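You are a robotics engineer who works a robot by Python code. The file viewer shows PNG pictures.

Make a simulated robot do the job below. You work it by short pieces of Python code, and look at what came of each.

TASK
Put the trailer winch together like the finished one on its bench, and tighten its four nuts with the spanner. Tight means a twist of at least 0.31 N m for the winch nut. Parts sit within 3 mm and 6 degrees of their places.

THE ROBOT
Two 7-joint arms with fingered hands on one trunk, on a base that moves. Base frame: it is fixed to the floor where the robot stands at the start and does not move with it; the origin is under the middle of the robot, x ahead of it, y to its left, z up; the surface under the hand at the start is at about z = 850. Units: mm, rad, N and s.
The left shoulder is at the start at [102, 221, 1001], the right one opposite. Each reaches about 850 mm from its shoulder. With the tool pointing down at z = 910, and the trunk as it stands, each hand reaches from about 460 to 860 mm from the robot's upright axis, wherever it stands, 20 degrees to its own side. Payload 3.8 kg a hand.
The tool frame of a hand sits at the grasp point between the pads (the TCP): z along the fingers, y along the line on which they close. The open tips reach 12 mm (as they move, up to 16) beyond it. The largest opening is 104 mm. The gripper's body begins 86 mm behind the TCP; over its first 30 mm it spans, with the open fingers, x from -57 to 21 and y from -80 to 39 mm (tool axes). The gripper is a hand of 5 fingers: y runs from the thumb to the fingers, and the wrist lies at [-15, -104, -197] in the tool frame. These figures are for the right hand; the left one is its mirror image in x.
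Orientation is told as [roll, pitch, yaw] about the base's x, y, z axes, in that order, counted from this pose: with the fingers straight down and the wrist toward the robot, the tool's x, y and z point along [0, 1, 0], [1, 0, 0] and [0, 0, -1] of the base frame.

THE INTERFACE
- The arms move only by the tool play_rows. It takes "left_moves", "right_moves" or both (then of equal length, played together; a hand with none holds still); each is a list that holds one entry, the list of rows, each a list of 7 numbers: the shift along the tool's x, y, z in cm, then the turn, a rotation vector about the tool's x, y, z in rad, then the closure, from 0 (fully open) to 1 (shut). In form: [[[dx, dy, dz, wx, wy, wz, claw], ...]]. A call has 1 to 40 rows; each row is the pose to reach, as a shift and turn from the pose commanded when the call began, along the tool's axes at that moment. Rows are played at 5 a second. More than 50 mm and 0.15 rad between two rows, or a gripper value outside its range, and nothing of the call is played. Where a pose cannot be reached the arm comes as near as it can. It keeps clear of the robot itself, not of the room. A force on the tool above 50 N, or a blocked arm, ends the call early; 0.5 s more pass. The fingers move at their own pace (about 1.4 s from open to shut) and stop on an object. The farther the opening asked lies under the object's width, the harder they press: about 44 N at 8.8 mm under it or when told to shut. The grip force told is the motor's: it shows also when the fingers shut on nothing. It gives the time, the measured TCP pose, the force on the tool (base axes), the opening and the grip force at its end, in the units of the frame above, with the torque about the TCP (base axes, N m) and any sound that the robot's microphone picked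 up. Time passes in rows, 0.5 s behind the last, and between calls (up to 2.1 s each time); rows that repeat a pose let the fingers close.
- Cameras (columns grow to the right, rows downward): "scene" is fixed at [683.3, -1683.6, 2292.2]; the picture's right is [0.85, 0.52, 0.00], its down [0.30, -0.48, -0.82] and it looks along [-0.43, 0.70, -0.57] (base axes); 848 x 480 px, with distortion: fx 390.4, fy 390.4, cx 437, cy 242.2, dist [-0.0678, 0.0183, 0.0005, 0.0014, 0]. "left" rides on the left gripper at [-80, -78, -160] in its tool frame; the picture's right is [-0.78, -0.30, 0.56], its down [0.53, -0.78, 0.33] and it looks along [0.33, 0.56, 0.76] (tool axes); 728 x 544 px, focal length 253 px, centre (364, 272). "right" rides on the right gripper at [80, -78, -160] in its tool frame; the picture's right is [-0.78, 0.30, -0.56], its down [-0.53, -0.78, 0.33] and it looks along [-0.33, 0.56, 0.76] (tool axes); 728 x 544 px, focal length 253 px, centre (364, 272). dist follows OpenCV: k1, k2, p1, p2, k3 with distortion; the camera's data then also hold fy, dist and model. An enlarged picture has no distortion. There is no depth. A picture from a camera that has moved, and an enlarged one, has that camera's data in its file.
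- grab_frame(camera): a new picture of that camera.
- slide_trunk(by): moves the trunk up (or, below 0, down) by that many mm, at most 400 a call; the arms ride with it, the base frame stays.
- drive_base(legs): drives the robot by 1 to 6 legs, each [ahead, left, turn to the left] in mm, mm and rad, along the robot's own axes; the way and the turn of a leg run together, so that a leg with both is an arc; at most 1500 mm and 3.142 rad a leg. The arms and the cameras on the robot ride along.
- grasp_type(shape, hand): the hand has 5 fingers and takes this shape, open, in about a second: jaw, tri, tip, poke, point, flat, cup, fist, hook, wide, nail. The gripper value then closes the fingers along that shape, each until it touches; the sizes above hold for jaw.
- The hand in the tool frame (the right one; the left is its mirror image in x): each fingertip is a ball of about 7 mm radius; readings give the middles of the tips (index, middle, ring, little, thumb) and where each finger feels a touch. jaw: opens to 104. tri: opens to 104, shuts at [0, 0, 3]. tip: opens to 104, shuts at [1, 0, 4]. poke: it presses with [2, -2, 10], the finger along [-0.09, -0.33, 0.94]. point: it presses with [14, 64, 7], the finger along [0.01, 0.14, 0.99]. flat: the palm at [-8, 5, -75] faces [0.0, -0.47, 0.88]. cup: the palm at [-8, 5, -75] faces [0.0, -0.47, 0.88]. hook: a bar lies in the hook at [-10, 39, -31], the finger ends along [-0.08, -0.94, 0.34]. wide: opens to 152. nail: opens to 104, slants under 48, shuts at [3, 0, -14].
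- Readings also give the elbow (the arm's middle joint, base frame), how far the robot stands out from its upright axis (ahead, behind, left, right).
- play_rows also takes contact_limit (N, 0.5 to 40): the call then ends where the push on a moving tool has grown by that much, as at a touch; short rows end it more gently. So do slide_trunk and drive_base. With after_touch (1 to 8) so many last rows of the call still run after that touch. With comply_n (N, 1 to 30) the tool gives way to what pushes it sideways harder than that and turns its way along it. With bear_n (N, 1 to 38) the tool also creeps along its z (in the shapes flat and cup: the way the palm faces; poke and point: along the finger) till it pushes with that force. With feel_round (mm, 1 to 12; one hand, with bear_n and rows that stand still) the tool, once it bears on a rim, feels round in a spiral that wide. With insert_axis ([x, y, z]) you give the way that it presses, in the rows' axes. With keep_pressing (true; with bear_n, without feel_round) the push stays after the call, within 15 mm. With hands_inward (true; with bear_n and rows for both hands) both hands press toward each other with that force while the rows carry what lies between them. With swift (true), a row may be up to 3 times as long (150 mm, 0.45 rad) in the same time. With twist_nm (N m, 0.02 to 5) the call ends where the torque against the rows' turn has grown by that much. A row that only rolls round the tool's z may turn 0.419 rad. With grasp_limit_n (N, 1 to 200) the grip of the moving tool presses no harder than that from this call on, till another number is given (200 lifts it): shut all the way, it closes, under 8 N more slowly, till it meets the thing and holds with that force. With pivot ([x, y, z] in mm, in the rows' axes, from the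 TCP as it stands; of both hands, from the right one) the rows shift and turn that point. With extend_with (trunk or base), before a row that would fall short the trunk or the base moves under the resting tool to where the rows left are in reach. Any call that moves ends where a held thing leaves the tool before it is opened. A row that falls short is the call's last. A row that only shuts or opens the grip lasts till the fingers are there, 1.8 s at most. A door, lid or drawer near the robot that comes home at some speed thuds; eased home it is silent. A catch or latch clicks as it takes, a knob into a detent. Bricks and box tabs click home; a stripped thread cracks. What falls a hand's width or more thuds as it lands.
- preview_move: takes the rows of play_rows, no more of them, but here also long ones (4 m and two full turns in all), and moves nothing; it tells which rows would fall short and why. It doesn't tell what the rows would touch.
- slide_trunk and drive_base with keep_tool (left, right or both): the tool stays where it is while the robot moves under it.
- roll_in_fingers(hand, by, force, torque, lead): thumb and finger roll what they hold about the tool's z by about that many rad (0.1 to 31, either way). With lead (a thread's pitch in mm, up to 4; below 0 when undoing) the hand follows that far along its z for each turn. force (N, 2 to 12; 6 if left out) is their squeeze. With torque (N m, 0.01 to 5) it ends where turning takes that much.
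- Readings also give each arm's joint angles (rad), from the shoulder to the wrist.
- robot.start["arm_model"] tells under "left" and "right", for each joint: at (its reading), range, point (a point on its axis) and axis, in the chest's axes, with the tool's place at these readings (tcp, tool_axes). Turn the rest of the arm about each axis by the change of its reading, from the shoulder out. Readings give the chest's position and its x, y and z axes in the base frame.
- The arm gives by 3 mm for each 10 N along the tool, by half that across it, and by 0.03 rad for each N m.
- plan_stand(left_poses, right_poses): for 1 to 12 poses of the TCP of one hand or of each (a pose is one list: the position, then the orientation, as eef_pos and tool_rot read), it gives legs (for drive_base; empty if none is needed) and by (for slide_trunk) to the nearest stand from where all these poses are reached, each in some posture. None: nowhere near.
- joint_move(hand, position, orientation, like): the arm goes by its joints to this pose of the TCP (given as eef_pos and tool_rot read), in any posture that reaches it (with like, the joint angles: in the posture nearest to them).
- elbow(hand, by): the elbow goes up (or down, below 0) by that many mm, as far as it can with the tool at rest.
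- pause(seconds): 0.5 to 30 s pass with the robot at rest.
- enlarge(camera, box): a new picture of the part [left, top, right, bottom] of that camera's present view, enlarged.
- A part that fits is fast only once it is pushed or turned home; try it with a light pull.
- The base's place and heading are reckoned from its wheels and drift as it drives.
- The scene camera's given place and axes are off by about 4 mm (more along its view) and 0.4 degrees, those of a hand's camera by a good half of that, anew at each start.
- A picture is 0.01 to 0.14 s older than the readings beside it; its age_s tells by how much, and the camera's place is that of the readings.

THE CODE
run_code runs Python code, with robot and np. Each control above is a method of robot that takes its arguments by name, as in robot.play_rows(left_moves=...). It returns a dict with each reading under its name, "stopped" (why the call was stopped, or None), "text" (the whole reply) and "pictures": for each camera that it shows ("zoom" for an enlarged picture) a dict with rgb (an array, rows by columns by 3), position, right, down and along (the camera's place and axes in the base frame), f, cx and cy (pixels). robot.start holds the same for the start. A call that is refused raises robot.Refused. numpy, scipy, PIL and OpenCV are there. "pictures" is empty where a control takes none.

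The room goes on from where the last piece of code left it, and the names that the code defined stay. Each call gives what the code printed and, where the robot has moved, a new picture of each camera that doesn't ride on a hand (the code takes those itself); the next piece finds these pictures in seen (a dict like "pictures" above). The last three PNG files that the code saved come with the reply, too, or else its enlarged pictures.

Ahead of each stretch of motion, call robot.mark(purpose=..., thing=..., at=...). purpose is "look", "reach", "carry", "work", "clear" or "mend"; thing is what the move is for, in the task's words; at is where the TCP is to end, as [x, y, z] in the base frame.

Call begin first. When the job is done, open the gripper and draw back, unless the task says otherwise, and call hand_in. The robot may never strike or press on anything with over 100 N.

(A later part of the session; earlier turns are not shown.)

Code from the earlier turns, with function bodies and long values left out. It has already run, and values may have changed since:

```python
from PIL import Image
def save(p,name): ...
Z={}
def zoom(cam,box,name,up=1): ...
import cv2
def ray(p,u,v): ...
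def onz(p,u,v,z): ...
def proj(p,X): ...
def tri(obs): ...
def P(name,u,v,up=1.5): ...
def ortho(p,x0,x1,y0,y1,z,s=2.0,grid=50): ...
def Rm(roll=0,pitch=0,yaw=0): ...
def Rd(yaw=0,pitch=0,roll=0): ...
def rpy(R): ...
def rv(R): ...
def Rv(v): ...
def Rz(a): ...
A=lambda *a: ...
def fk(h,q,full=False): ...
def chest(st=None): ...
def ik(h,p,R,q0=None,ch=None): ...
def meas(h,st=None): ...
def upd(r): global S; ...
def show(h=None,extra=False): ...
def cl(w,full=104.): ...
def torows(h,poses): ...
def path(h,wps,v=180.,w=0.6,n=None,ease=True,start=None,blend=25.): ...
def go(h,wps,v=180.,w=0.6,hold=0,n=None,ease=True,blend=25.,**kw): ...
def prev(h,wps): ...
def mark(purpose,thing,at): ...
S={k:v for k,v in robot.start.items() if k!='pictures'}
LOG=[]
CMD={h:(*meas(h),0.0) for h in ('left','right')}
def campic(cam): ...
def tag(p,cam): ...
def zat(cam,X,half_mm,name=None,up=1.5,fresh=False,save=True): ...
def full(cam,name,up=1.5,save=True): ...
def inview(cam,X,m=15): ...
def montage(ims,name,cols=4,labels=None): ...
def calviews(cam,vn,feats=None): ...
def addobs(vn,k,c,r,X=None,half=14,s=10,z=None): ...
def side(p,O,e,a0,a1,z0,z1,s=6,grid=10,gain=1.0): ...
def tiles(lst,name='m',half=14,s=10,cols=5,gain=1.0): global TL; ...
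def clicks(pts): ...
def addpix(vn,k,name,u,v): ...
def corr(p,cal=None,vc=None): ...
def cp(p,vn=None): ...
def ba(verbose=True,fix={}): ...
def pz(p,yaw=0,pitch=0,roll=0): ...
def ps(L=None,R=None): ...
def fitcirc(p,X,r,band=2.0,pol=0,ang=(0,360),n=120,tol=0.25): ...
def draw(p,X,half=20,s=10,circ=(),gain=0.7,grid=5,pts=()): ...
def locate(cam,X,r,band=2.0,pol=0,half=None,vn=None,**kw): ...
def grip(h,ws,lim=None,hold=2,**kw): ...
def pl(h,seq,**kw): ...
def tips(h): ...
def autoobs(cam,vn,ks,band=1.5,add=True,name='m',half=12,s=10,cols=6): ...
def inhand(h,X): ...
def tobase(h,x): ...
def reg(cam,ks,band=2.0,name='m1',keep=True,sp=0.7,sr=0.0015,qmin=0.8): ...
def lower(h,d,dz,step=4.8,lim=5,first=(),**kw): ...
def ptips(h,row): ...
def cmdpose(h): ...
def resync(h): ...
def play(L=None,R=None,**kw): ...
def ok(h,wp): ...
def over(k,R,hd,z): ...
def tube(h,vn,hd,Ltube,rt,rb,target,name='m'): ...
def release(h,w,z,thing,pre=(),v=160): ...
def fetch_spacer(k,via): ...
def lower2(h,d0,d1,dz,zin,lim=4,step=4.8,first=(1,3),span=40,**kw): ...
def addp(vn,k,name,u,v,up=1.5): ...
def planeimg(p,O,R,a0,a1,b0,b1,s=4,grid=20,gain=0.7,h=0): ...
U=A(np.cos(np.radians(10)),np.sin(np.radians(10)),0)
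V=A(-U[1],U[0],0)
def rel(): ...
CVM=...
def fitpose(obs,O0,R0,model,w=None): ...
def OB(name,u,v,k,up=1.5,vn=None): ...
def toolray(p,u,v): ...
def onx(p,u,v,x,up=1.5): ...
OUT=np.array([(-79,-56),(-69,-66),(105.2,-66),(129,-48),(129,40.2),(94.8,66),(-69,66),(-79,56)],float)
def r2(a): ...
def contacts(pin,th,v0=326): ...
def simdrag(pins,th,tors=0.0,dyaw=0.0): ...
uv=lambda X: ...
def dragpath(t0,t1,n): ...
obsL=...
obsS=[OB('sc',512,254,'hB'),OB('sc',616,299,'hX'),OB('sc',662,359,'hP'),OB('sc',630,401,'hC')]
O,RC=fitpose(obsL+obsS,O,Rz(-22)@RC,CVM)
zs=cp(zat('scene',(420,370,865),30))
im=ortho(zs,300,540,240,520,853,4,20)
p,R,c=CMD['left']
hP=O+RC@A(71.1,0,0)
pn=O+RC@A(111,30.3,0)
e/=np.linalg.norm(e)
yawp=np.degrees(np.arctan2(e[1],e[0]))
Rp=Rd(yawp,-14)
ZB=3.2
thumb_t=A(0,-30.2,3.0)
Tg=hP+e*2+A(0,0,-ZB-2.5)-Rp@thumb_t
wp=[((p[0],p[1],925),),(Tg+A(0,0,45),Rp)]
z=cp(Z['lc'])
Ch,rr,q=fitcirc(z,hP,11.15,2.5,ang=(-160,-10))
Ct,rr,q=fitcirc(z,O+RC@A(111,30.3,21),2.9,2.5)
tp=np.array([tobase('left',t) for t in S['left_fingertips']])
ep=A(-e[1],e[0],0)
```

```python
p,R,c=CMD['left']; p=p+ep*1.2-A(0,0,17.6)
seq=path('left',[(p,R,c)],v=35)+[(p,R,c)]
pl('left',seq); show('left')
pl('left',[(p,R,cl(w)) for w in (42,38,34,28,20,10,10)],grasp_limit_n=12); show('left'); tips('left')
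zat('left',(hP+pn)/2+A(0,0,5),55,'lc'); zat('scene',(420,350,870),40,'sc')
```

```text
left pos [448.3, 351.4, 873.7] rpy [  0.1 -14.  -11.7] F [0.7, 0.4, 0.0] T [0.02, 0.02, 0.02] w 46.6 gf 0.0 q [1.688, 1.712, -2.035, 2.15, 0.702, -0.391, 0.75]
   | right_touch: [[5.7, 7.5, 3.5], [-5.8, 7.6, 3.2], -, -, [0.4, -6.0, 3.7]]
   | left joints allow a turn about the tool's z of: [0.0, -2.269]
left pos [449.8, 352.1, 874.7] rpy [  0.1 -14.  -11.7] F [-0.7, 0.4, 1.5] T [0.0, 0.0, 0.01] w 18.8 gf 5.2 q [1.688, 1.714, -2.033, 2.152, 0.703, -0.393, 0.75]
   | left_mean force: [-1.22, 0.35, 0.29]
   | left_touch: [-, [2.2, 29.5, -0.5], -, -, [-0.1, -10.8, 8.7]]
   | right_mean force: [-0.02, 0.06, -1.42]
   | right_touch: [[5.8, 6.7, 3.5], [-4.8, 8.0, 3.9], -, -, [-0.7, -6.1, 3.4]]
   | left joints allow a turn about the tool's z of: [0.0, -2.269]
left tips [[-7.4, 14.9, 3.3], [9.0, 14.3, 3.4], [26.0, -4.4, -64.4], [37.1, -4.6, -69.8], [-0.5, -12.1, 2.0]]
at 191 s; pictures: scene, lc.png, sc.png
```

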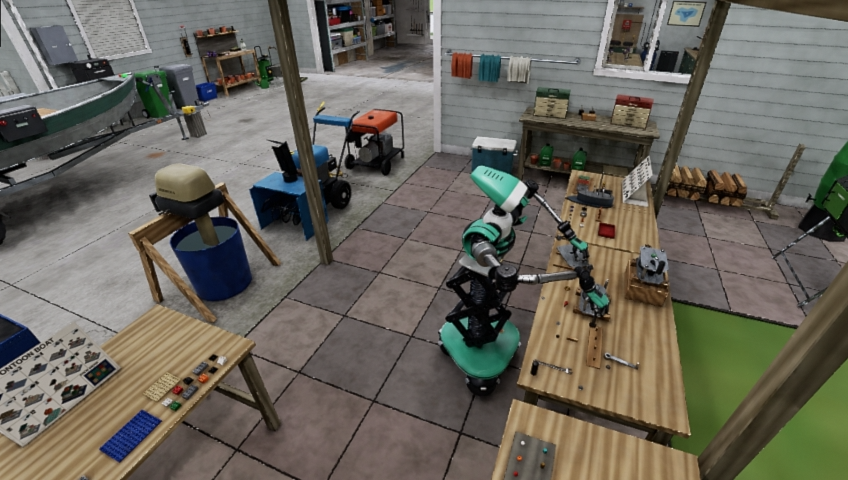

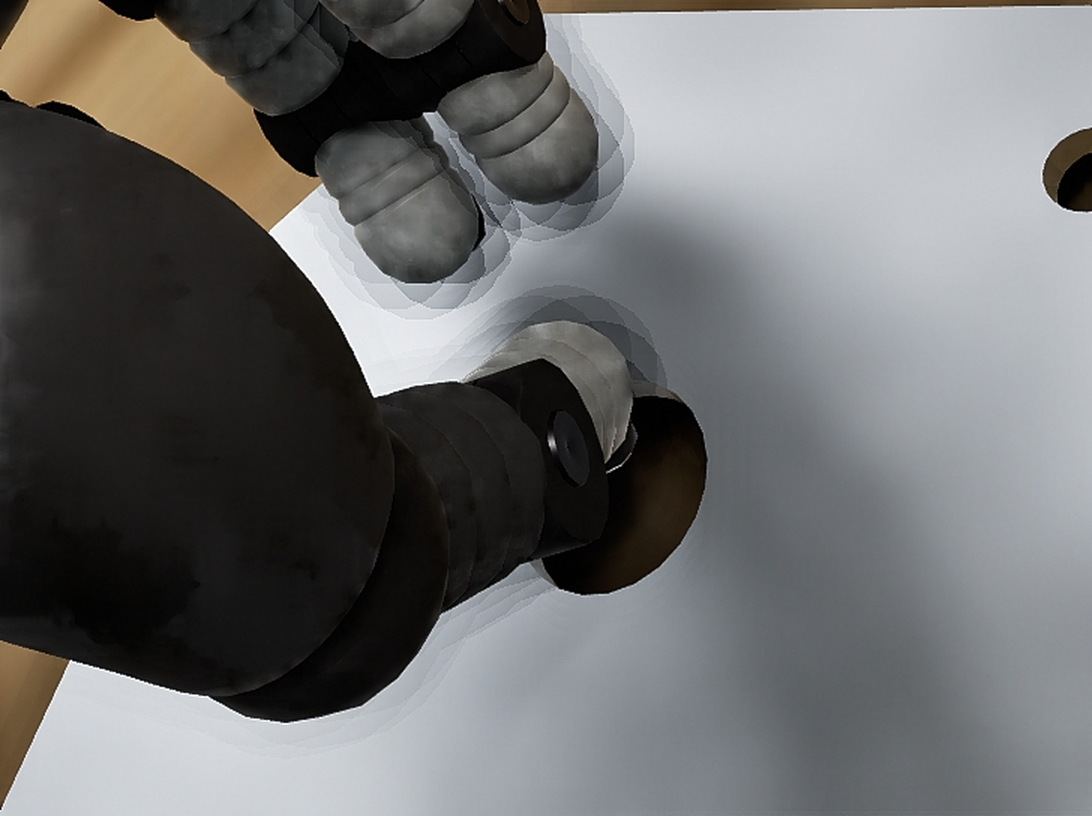

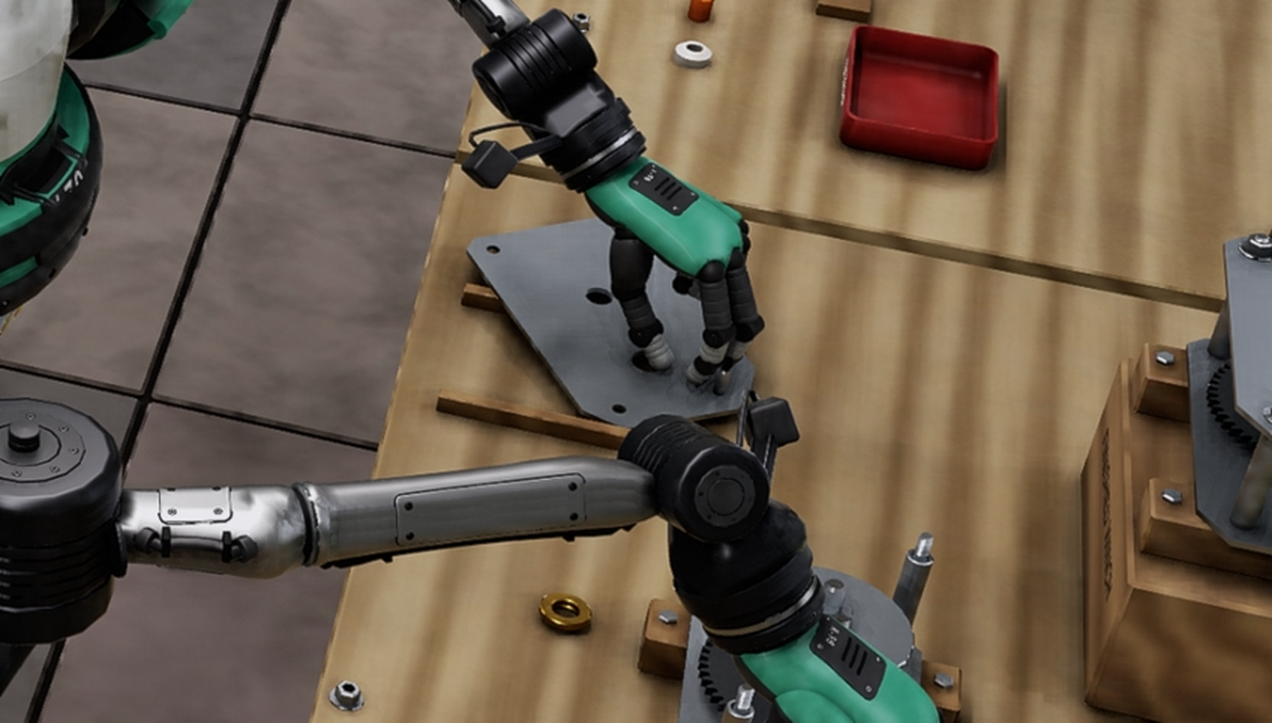

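```python
import inspect
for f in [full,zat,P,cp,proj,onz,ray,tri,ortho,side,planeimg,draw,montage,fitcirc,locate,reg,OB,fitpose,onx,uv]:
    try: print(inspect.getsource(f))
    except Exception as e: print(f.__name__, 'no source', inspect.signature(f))
full('scene','s'); full('left','l'); full('right','r')
```

```text
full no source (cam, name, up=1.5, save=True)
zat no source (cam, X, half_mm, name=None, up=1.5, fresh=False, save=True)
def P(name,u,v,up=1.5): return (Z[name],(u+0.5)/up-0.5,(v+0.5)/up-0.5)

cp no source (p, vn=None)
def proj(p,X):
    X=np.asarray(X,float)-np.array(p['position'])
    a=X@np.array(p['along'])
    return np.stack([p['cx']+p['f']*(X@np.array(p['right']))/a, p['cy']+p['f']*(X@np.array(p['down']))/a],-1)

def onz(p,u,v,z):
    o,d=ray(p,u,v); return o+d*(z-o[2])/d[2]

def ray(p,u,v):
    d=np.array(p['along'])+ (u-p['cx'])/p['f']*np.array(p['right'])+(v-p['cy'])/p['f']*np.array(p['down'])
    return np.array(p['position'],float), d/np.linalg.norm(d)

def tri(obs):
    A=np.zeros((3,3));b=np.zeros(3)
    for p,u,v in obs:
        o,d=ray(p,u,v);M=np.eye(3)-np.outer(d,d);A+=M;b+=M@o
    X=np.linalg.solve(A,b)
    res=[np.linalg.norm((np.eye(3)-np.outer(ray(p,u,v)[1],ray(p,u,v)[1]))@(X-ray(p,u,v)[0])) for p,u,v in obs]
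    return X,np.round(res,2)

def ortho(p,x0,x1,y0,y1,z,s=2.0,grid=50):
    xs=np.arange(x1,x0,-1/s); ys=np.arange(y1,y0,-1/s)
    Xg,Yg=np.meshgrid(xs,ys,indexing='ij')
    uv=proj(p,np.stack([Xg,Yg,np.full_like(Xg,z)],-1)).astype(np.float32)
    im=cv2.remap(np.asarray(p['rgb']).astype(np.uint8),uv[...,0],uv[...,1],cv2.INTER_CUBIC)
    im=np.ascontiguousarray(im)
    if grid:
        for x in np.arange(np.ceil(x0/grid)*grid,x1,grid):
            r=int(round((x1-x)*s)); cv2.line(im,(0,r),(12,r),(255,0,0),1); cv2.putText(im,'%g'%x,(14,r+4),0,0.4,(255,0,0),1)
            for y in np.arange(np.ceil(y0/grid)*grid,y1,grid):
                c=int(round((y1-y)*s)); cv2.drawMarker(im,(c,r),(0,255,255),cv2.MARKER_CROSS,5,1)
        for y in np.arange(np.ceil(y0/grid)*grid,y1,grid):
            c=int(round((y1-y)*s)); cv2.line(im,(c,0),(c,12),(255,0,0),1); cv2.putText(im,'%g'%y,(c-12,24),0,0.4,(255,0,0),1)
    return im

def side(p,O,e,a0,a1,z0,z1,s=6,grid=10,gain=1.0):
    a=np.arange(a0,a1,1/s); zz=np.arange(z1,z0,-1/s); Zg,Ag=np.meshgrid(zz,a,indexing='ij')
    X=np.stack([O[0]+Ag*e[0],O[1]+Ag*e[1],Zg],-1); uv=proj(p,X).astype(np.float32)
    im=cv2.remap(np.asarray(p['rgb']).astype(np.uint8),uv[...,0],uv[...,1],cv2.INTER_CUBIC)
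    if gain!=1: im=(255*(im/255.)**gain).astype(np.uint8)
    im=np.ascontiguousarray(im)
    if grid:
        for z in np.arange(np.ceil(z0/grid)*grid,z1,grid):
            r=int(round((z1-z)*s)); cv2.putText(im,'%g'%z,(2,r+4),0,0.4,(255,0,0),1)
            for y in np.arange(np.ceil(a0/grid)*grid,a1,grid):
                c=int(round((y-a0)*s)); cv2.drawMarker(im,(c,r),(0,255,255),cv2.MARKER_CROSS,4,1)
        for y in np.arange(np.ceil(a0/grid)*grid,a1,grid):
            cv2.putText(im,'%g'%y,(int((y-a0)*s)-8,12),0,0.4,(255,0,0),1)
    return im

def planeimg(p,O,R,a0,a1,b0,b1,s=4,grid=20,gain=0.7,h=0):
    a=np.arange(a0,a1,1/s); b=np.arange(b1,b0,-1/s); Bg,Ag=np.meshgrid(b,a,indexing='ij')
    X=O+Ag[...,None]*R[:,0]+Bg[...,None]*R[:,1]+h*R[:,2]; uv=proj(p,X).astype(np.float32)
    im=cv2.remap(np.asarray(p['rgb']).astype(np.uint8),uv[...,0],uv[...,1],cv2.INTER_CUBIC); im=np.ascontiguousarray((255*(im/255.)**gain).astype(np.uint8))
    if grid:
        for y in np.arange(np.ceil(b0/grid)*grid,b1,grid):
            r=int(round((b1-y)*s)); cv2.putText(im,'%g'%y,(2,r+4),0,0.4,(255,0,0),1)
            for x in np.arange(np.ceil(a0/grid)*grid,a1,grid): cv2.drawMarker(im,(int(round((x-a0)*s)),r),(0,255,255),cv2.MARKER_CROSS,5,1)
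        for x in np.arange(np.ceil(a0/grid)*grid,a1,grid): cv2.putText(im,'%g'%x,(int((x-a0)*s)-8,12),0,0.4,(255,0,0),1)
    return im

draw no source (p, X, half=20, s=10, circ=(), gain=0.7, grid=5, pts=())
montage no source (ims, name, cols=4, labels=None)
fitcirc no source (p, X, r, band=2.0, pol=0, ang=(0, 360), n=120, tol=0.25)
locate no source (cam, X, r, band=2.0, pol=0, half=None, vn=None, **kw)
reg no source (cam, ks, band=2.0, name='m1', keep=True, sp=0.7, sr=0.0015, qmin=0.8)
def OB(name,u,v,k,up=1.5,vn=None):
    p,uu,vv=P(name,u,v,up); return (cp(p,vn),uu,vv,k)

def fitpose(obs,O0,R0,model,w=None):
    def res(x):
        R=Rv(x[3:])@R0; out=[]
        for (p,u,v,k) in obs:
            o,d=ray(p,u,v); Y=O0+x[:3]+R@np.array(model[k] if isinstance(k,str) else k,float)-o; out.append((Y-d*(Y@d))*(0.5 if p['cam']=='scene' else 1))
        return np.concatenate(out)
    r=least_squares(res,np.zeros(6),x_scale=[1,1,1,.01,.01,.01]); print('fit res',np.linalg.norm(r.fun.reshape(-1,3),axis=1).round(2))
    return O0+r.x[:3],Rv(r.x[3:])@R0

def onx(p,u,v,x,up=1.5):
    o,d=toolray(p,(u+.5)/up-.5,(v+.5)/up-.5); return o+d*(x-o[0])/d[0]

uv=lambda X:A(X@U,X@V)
at 191 s; pictures: s.png, l.png, r.png
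```

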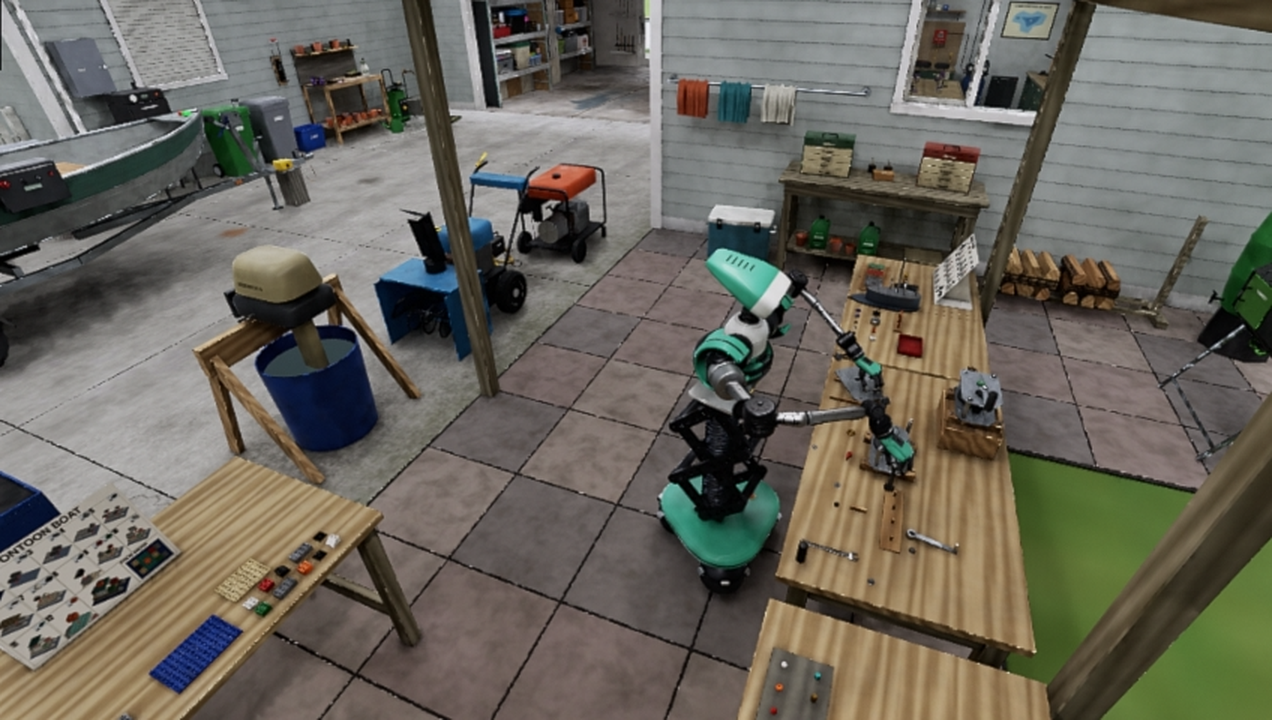

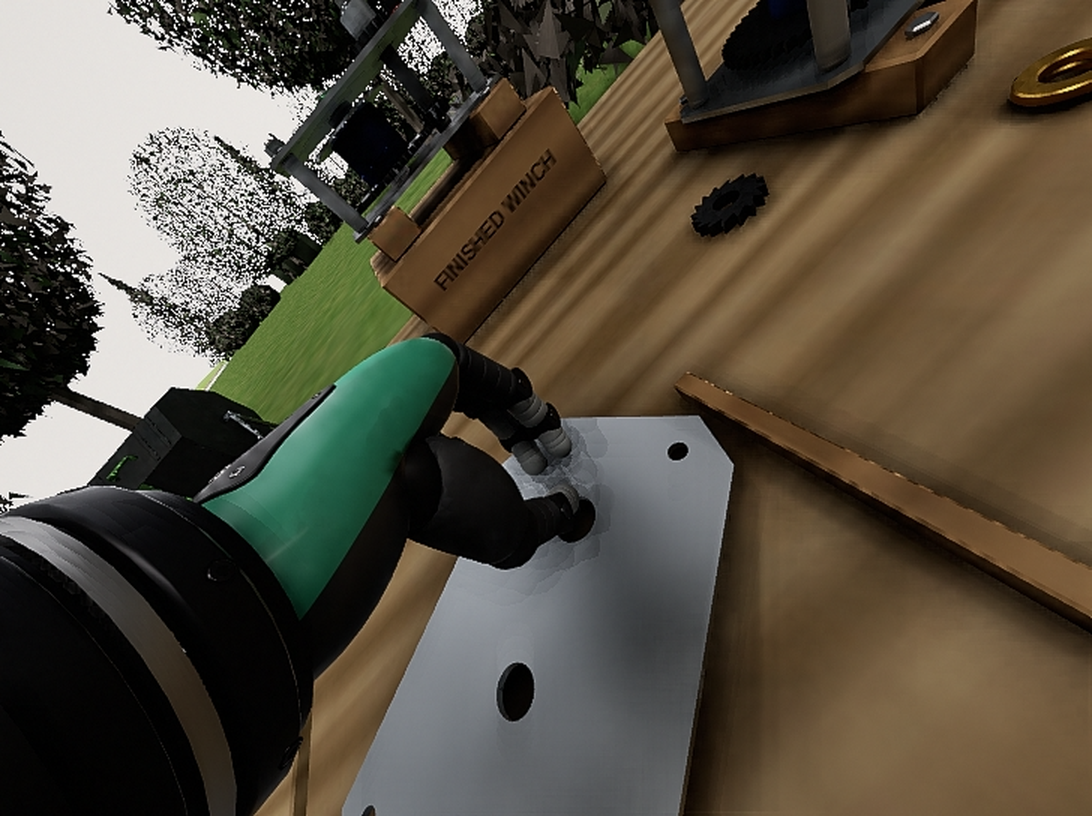

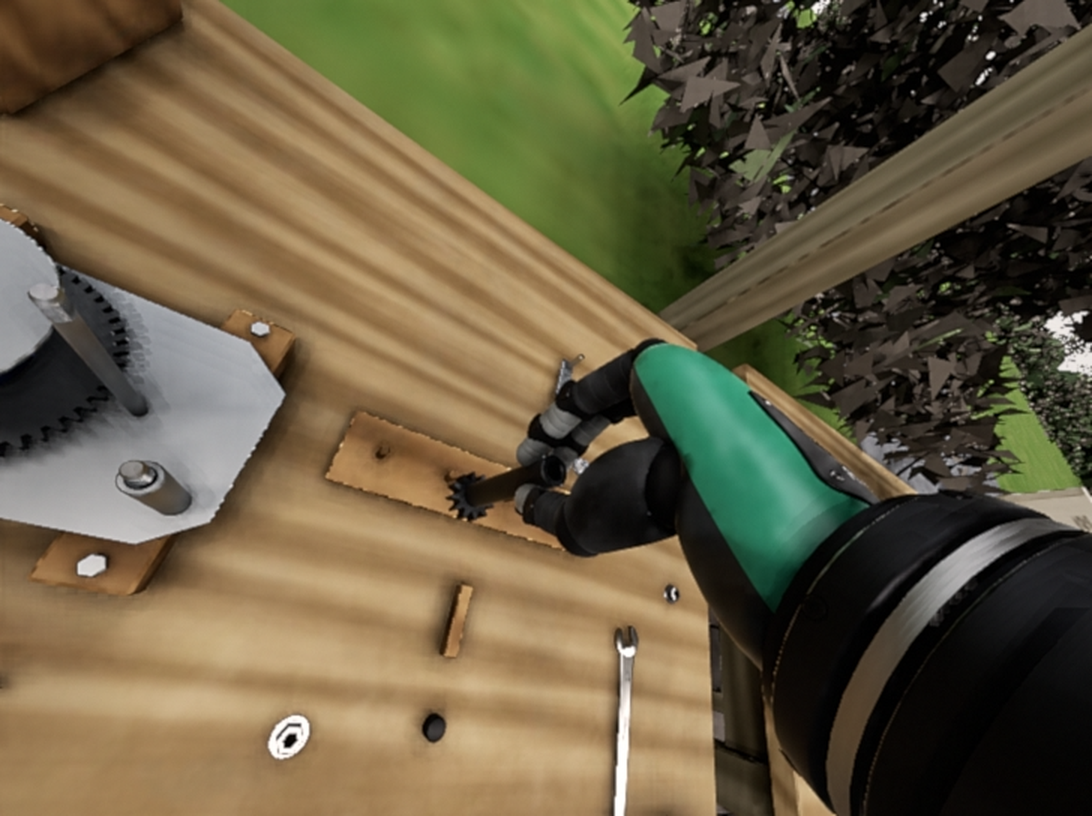

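```python
show('left'); tips('left')
zat('left',A(455,340,872),60,'a'); zat('scene',A(420,370,870),160,'b'); zat('left',A(452,79,860),40,'c')
print(list(Z.keys()))
print(CVM, OUT)
```

```text
left pos [449.8, 352.1, 874.7] rpy [  0.1 -14.  -11.7] F [-0.7, 0.4, 1.5] T [0.0, 0.0, 0.01] w 18.8 gf 5.2 q [1.688, 1.714, -2.033, 2.152, 0.703, -0.393, 0.75]
   | left_mean force: [-1.22, 0.35, 0.29]
   | left_touch: [-, [2.2, 29.5, -0.5], -, -, [-0.1, -10.8, 8.7]]
   | right_mean force: [-0.02, 0.06, -1.42]
   | right_touch: [[5.8, 6.7, 3.5], [-4.8, 8.0, 3.9], -, -, [-0.7, -6.1, 3.4]]
   | left joints allow a turn about the tool's z of: [0.0, -2.269]
left tips [[-7.4, 14.9, 3.3], [9.0, 14.3, 3.4], [26.0, -4.4, -64.4], [37.1, -4.6, -69.8], [-0.5, -12.1, 2.0]]
['s1', 's2', 's3', 's4', 'l1', 'l2', 'l3', 'r1', 'r2', 's5', 'l5', 'r5', 's6', 'l6', 'r6', 'sall', 'l1f', 'l1w', 'l1c', 'l1m', 'l1c2', 'l1pawl', 'L1_pawl', 'l2f', 'l2w', 'l2r', 'l2w2', 'l2p', 'l2d', 'l2c', 'sc', 'lf', 'lp', 'g', 'rz', 'rf', 'rc', 'sc2', 'rf2', 'lc', 'lc_', 'sc_', 'g1', 'g2', 'g3', 'g4', 's', 'l', 'r', 'a', 'b', 'c']
{'hX': (0, 0, 0), 'hP': (71.1, 0, 0), 'hC': (110.2, -42, 0), 'hA': (-65, 48.1, 0), 'hB': (-65, -48.1, 0), 'c0': (94.8, 66, 0), 'c1': (129, 40.2, 0), 'c2': (129, -48, 0), 'c3': (105.2, -66, 0), 'pin': (111, 30.3, 21)} [[-79.  -56. ]
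 [-69.  -66. ]
 [105.2 -66. ]
 [129.  -48. ]
 [129.   40.2]
 [ 94.8  66. ]
 [-69.   66. ]
 [-79.   56. ]]
at 191 s; pictures: a.png, b.png, c.png
```

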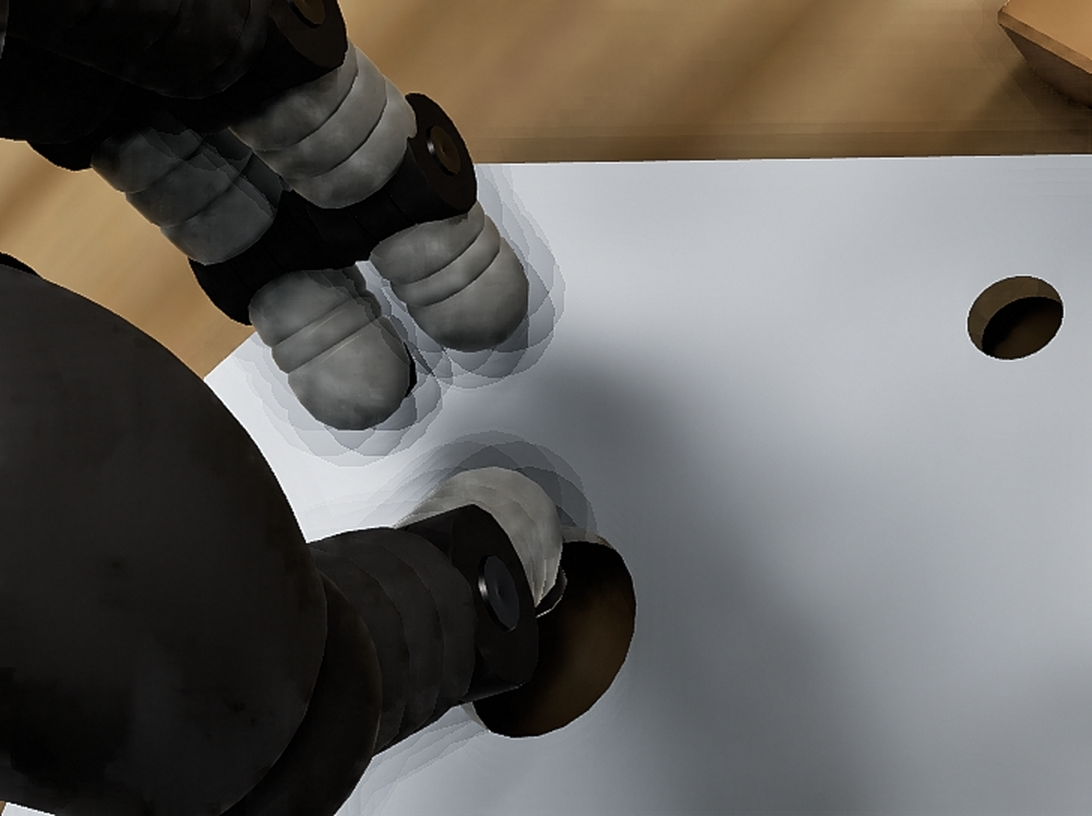

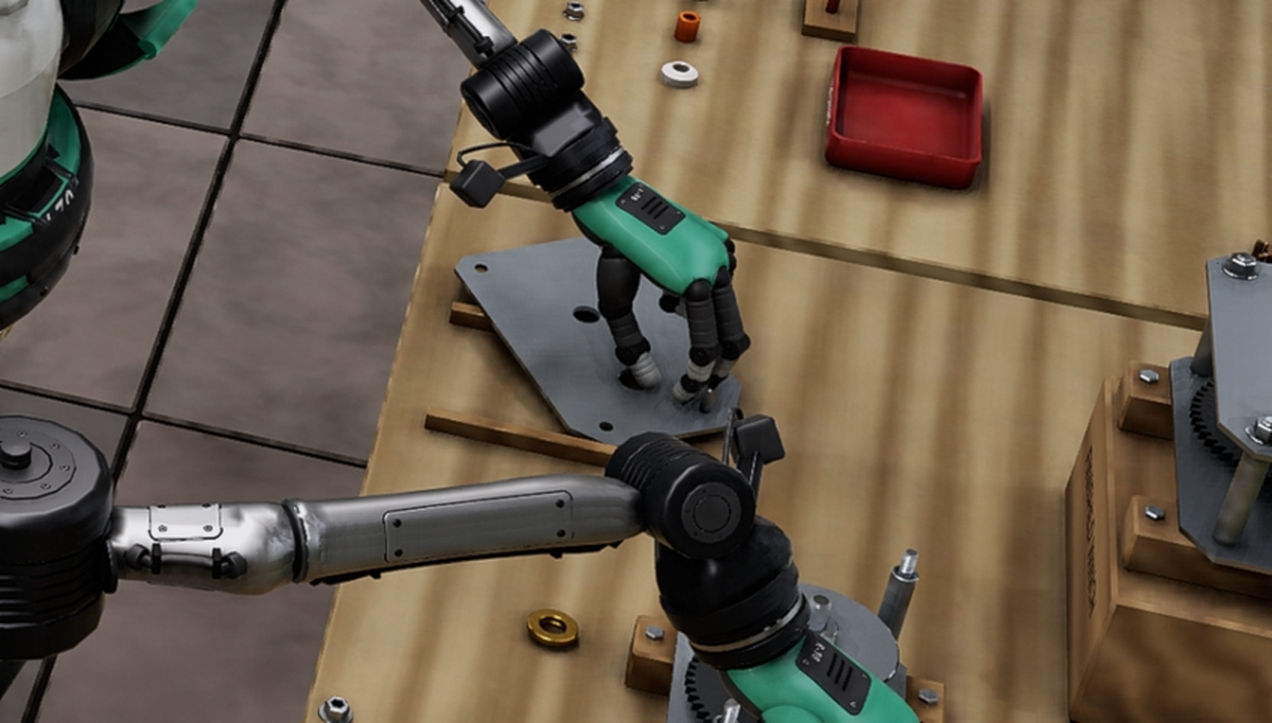

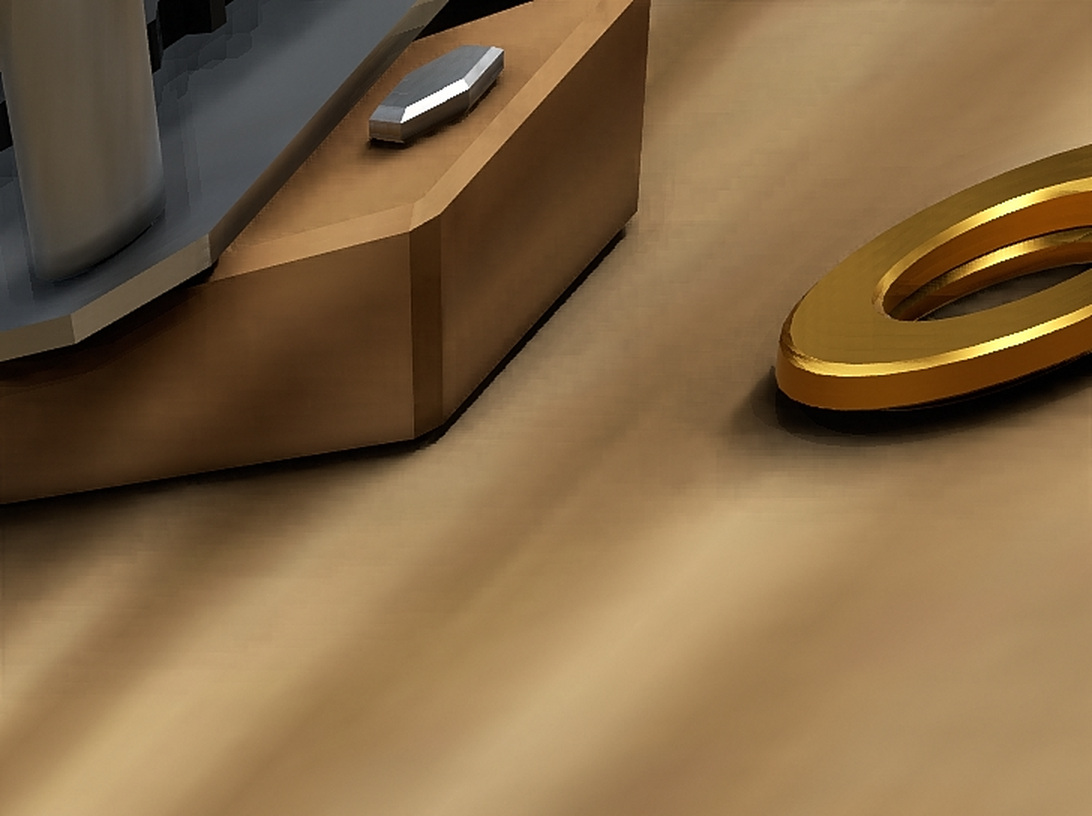

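```python
from PIL import Image
def sv(k,name=None,up=1.5,g=1.0):
    im=np.asarray(Z[k]['rgb']).astype(np.uint8)
    if g!=1: im=(255*(im/255.)**g).astype(np.uint8)
    im=cv2.resize(im,None,fx=up,fy=up,interpolation=cv2.INTER_CUBIC); Image.fromarray(im).save((name or k)+'.png')
ks=['s1','s2','s3','s4','l1','l2','l3','r1','r2','s5','l5','r5','s6','l6','r6','sall']
ims=[cv2.resize(np.asarray(Z[k]['rgb']).astype(np.uint8),(400,280)) for k in ks]
montage(ims,'m1',cols=4,labels=ks)
ks=['l1f', 'l1w', 'l1c', 'l1m', 'l1c2', 'l1pawl', 'L1_pawl', 'l2f', 'l2w', 'l2r', 'l2w2', 'l2p', 'l2d', 'l2c', 'sc', 'lf']
ims=[cv2.resize(np.asarray(Z[k]['rgb']).astype(np.uint8),(400,280)) for k in ks]
montage(ims,'m2',cols=4,labels=ks)
ks=['lp', 'g', 'rz', 'rf', 'rc', 'sc2', 'rf2', 'lc', 'lc_', 'sc_', 'g1', 'g2', 'g3', 'g4']
ims=[cv2.resize(np.asarray(Z[k]['rgb']).astype(np.uint8),(400,280)) for k in ks]
montage(ims,'m3',cols=4,labels=ks)
```

```text
at 191 s; pictures: m1.png, m2.png, m3.png
```

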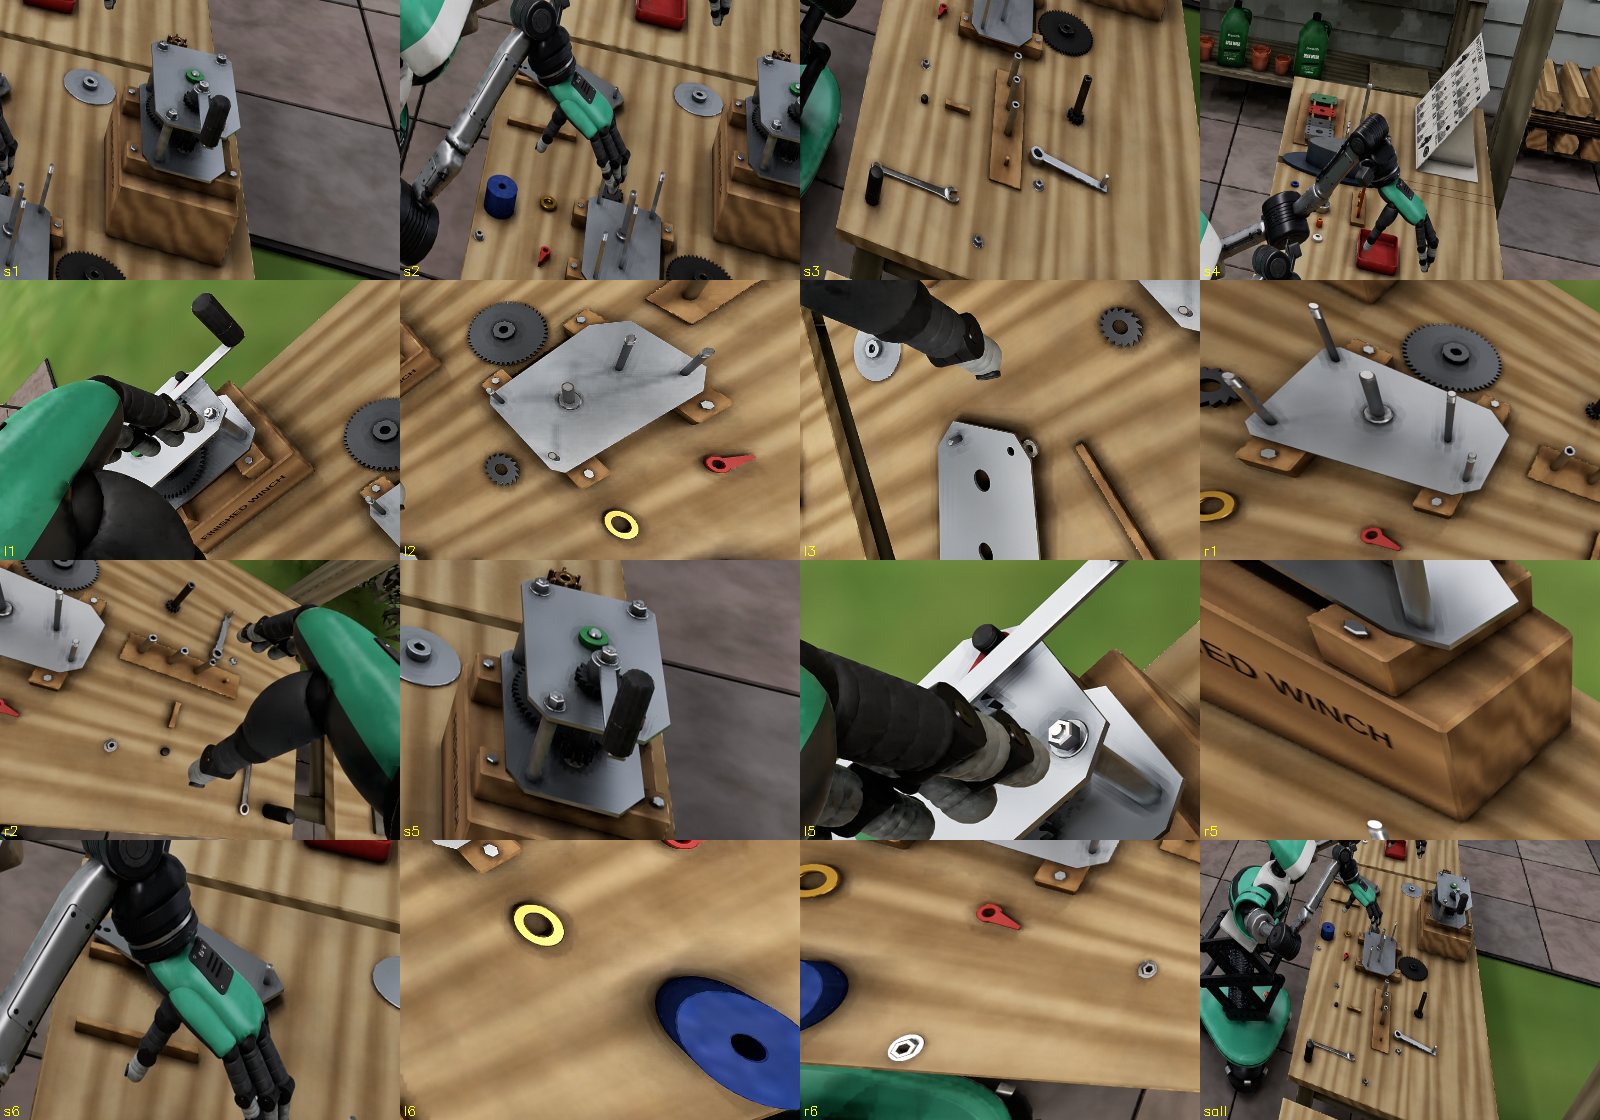

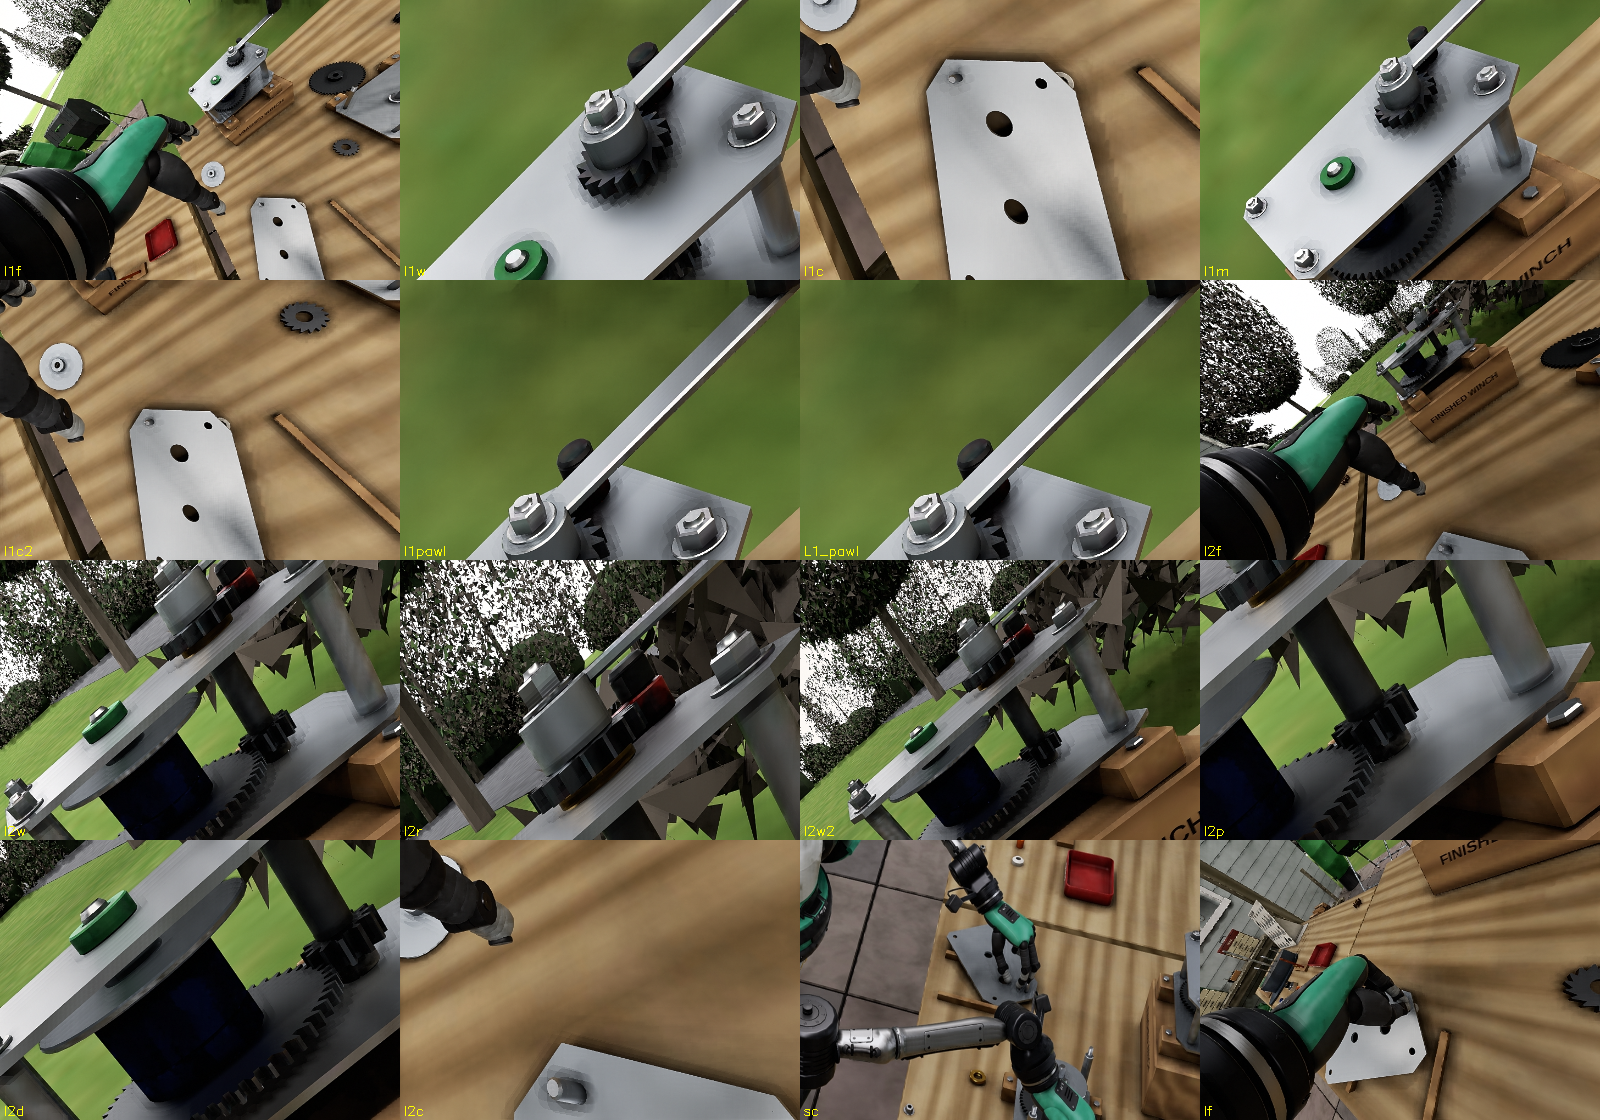

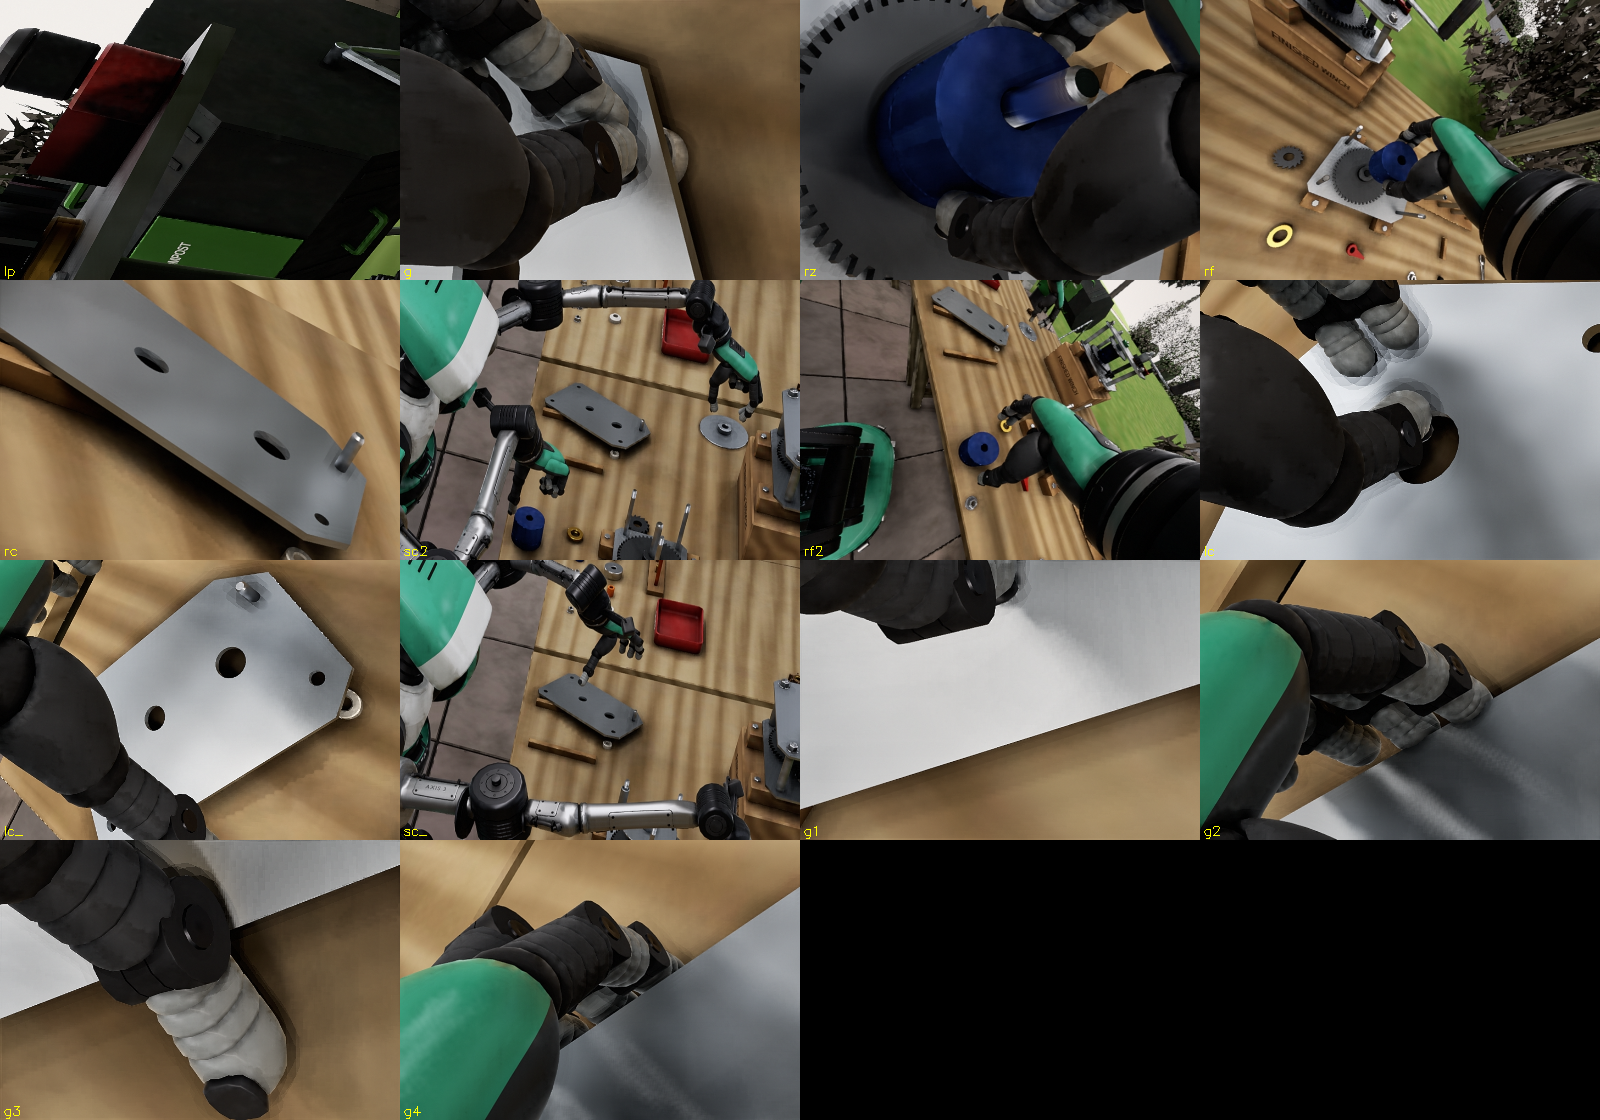

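```python
seen_=set()
for r in LOG:
    for h in ('left','right'):
        key=(h,r[h+'_shape'],round(r[h+'_gripper_width']))
        if key in seen_: continue
        seen_.add(key)
        print(r['time'],h,r[h+'_shape'],r[h+'_gripper_width'],r[h+'_gripper_force'],r[h+'_fingertips'],r[h+'_touch'])
```

```text
Traceback (most recent call last):
  File "code90", line 7, in <module>
    print(r['time'],h,r[h+'_shape'],r[h+'_gripper_width'],r[h+'_gripper_force'],r[h+'_fingertips'],r[h+'_touch'])
                                                                                                   ~^^^^^^^^^^^^
KeyError: 'left_touch'
at 191 s; pictures: none, as the robot has not moved
```

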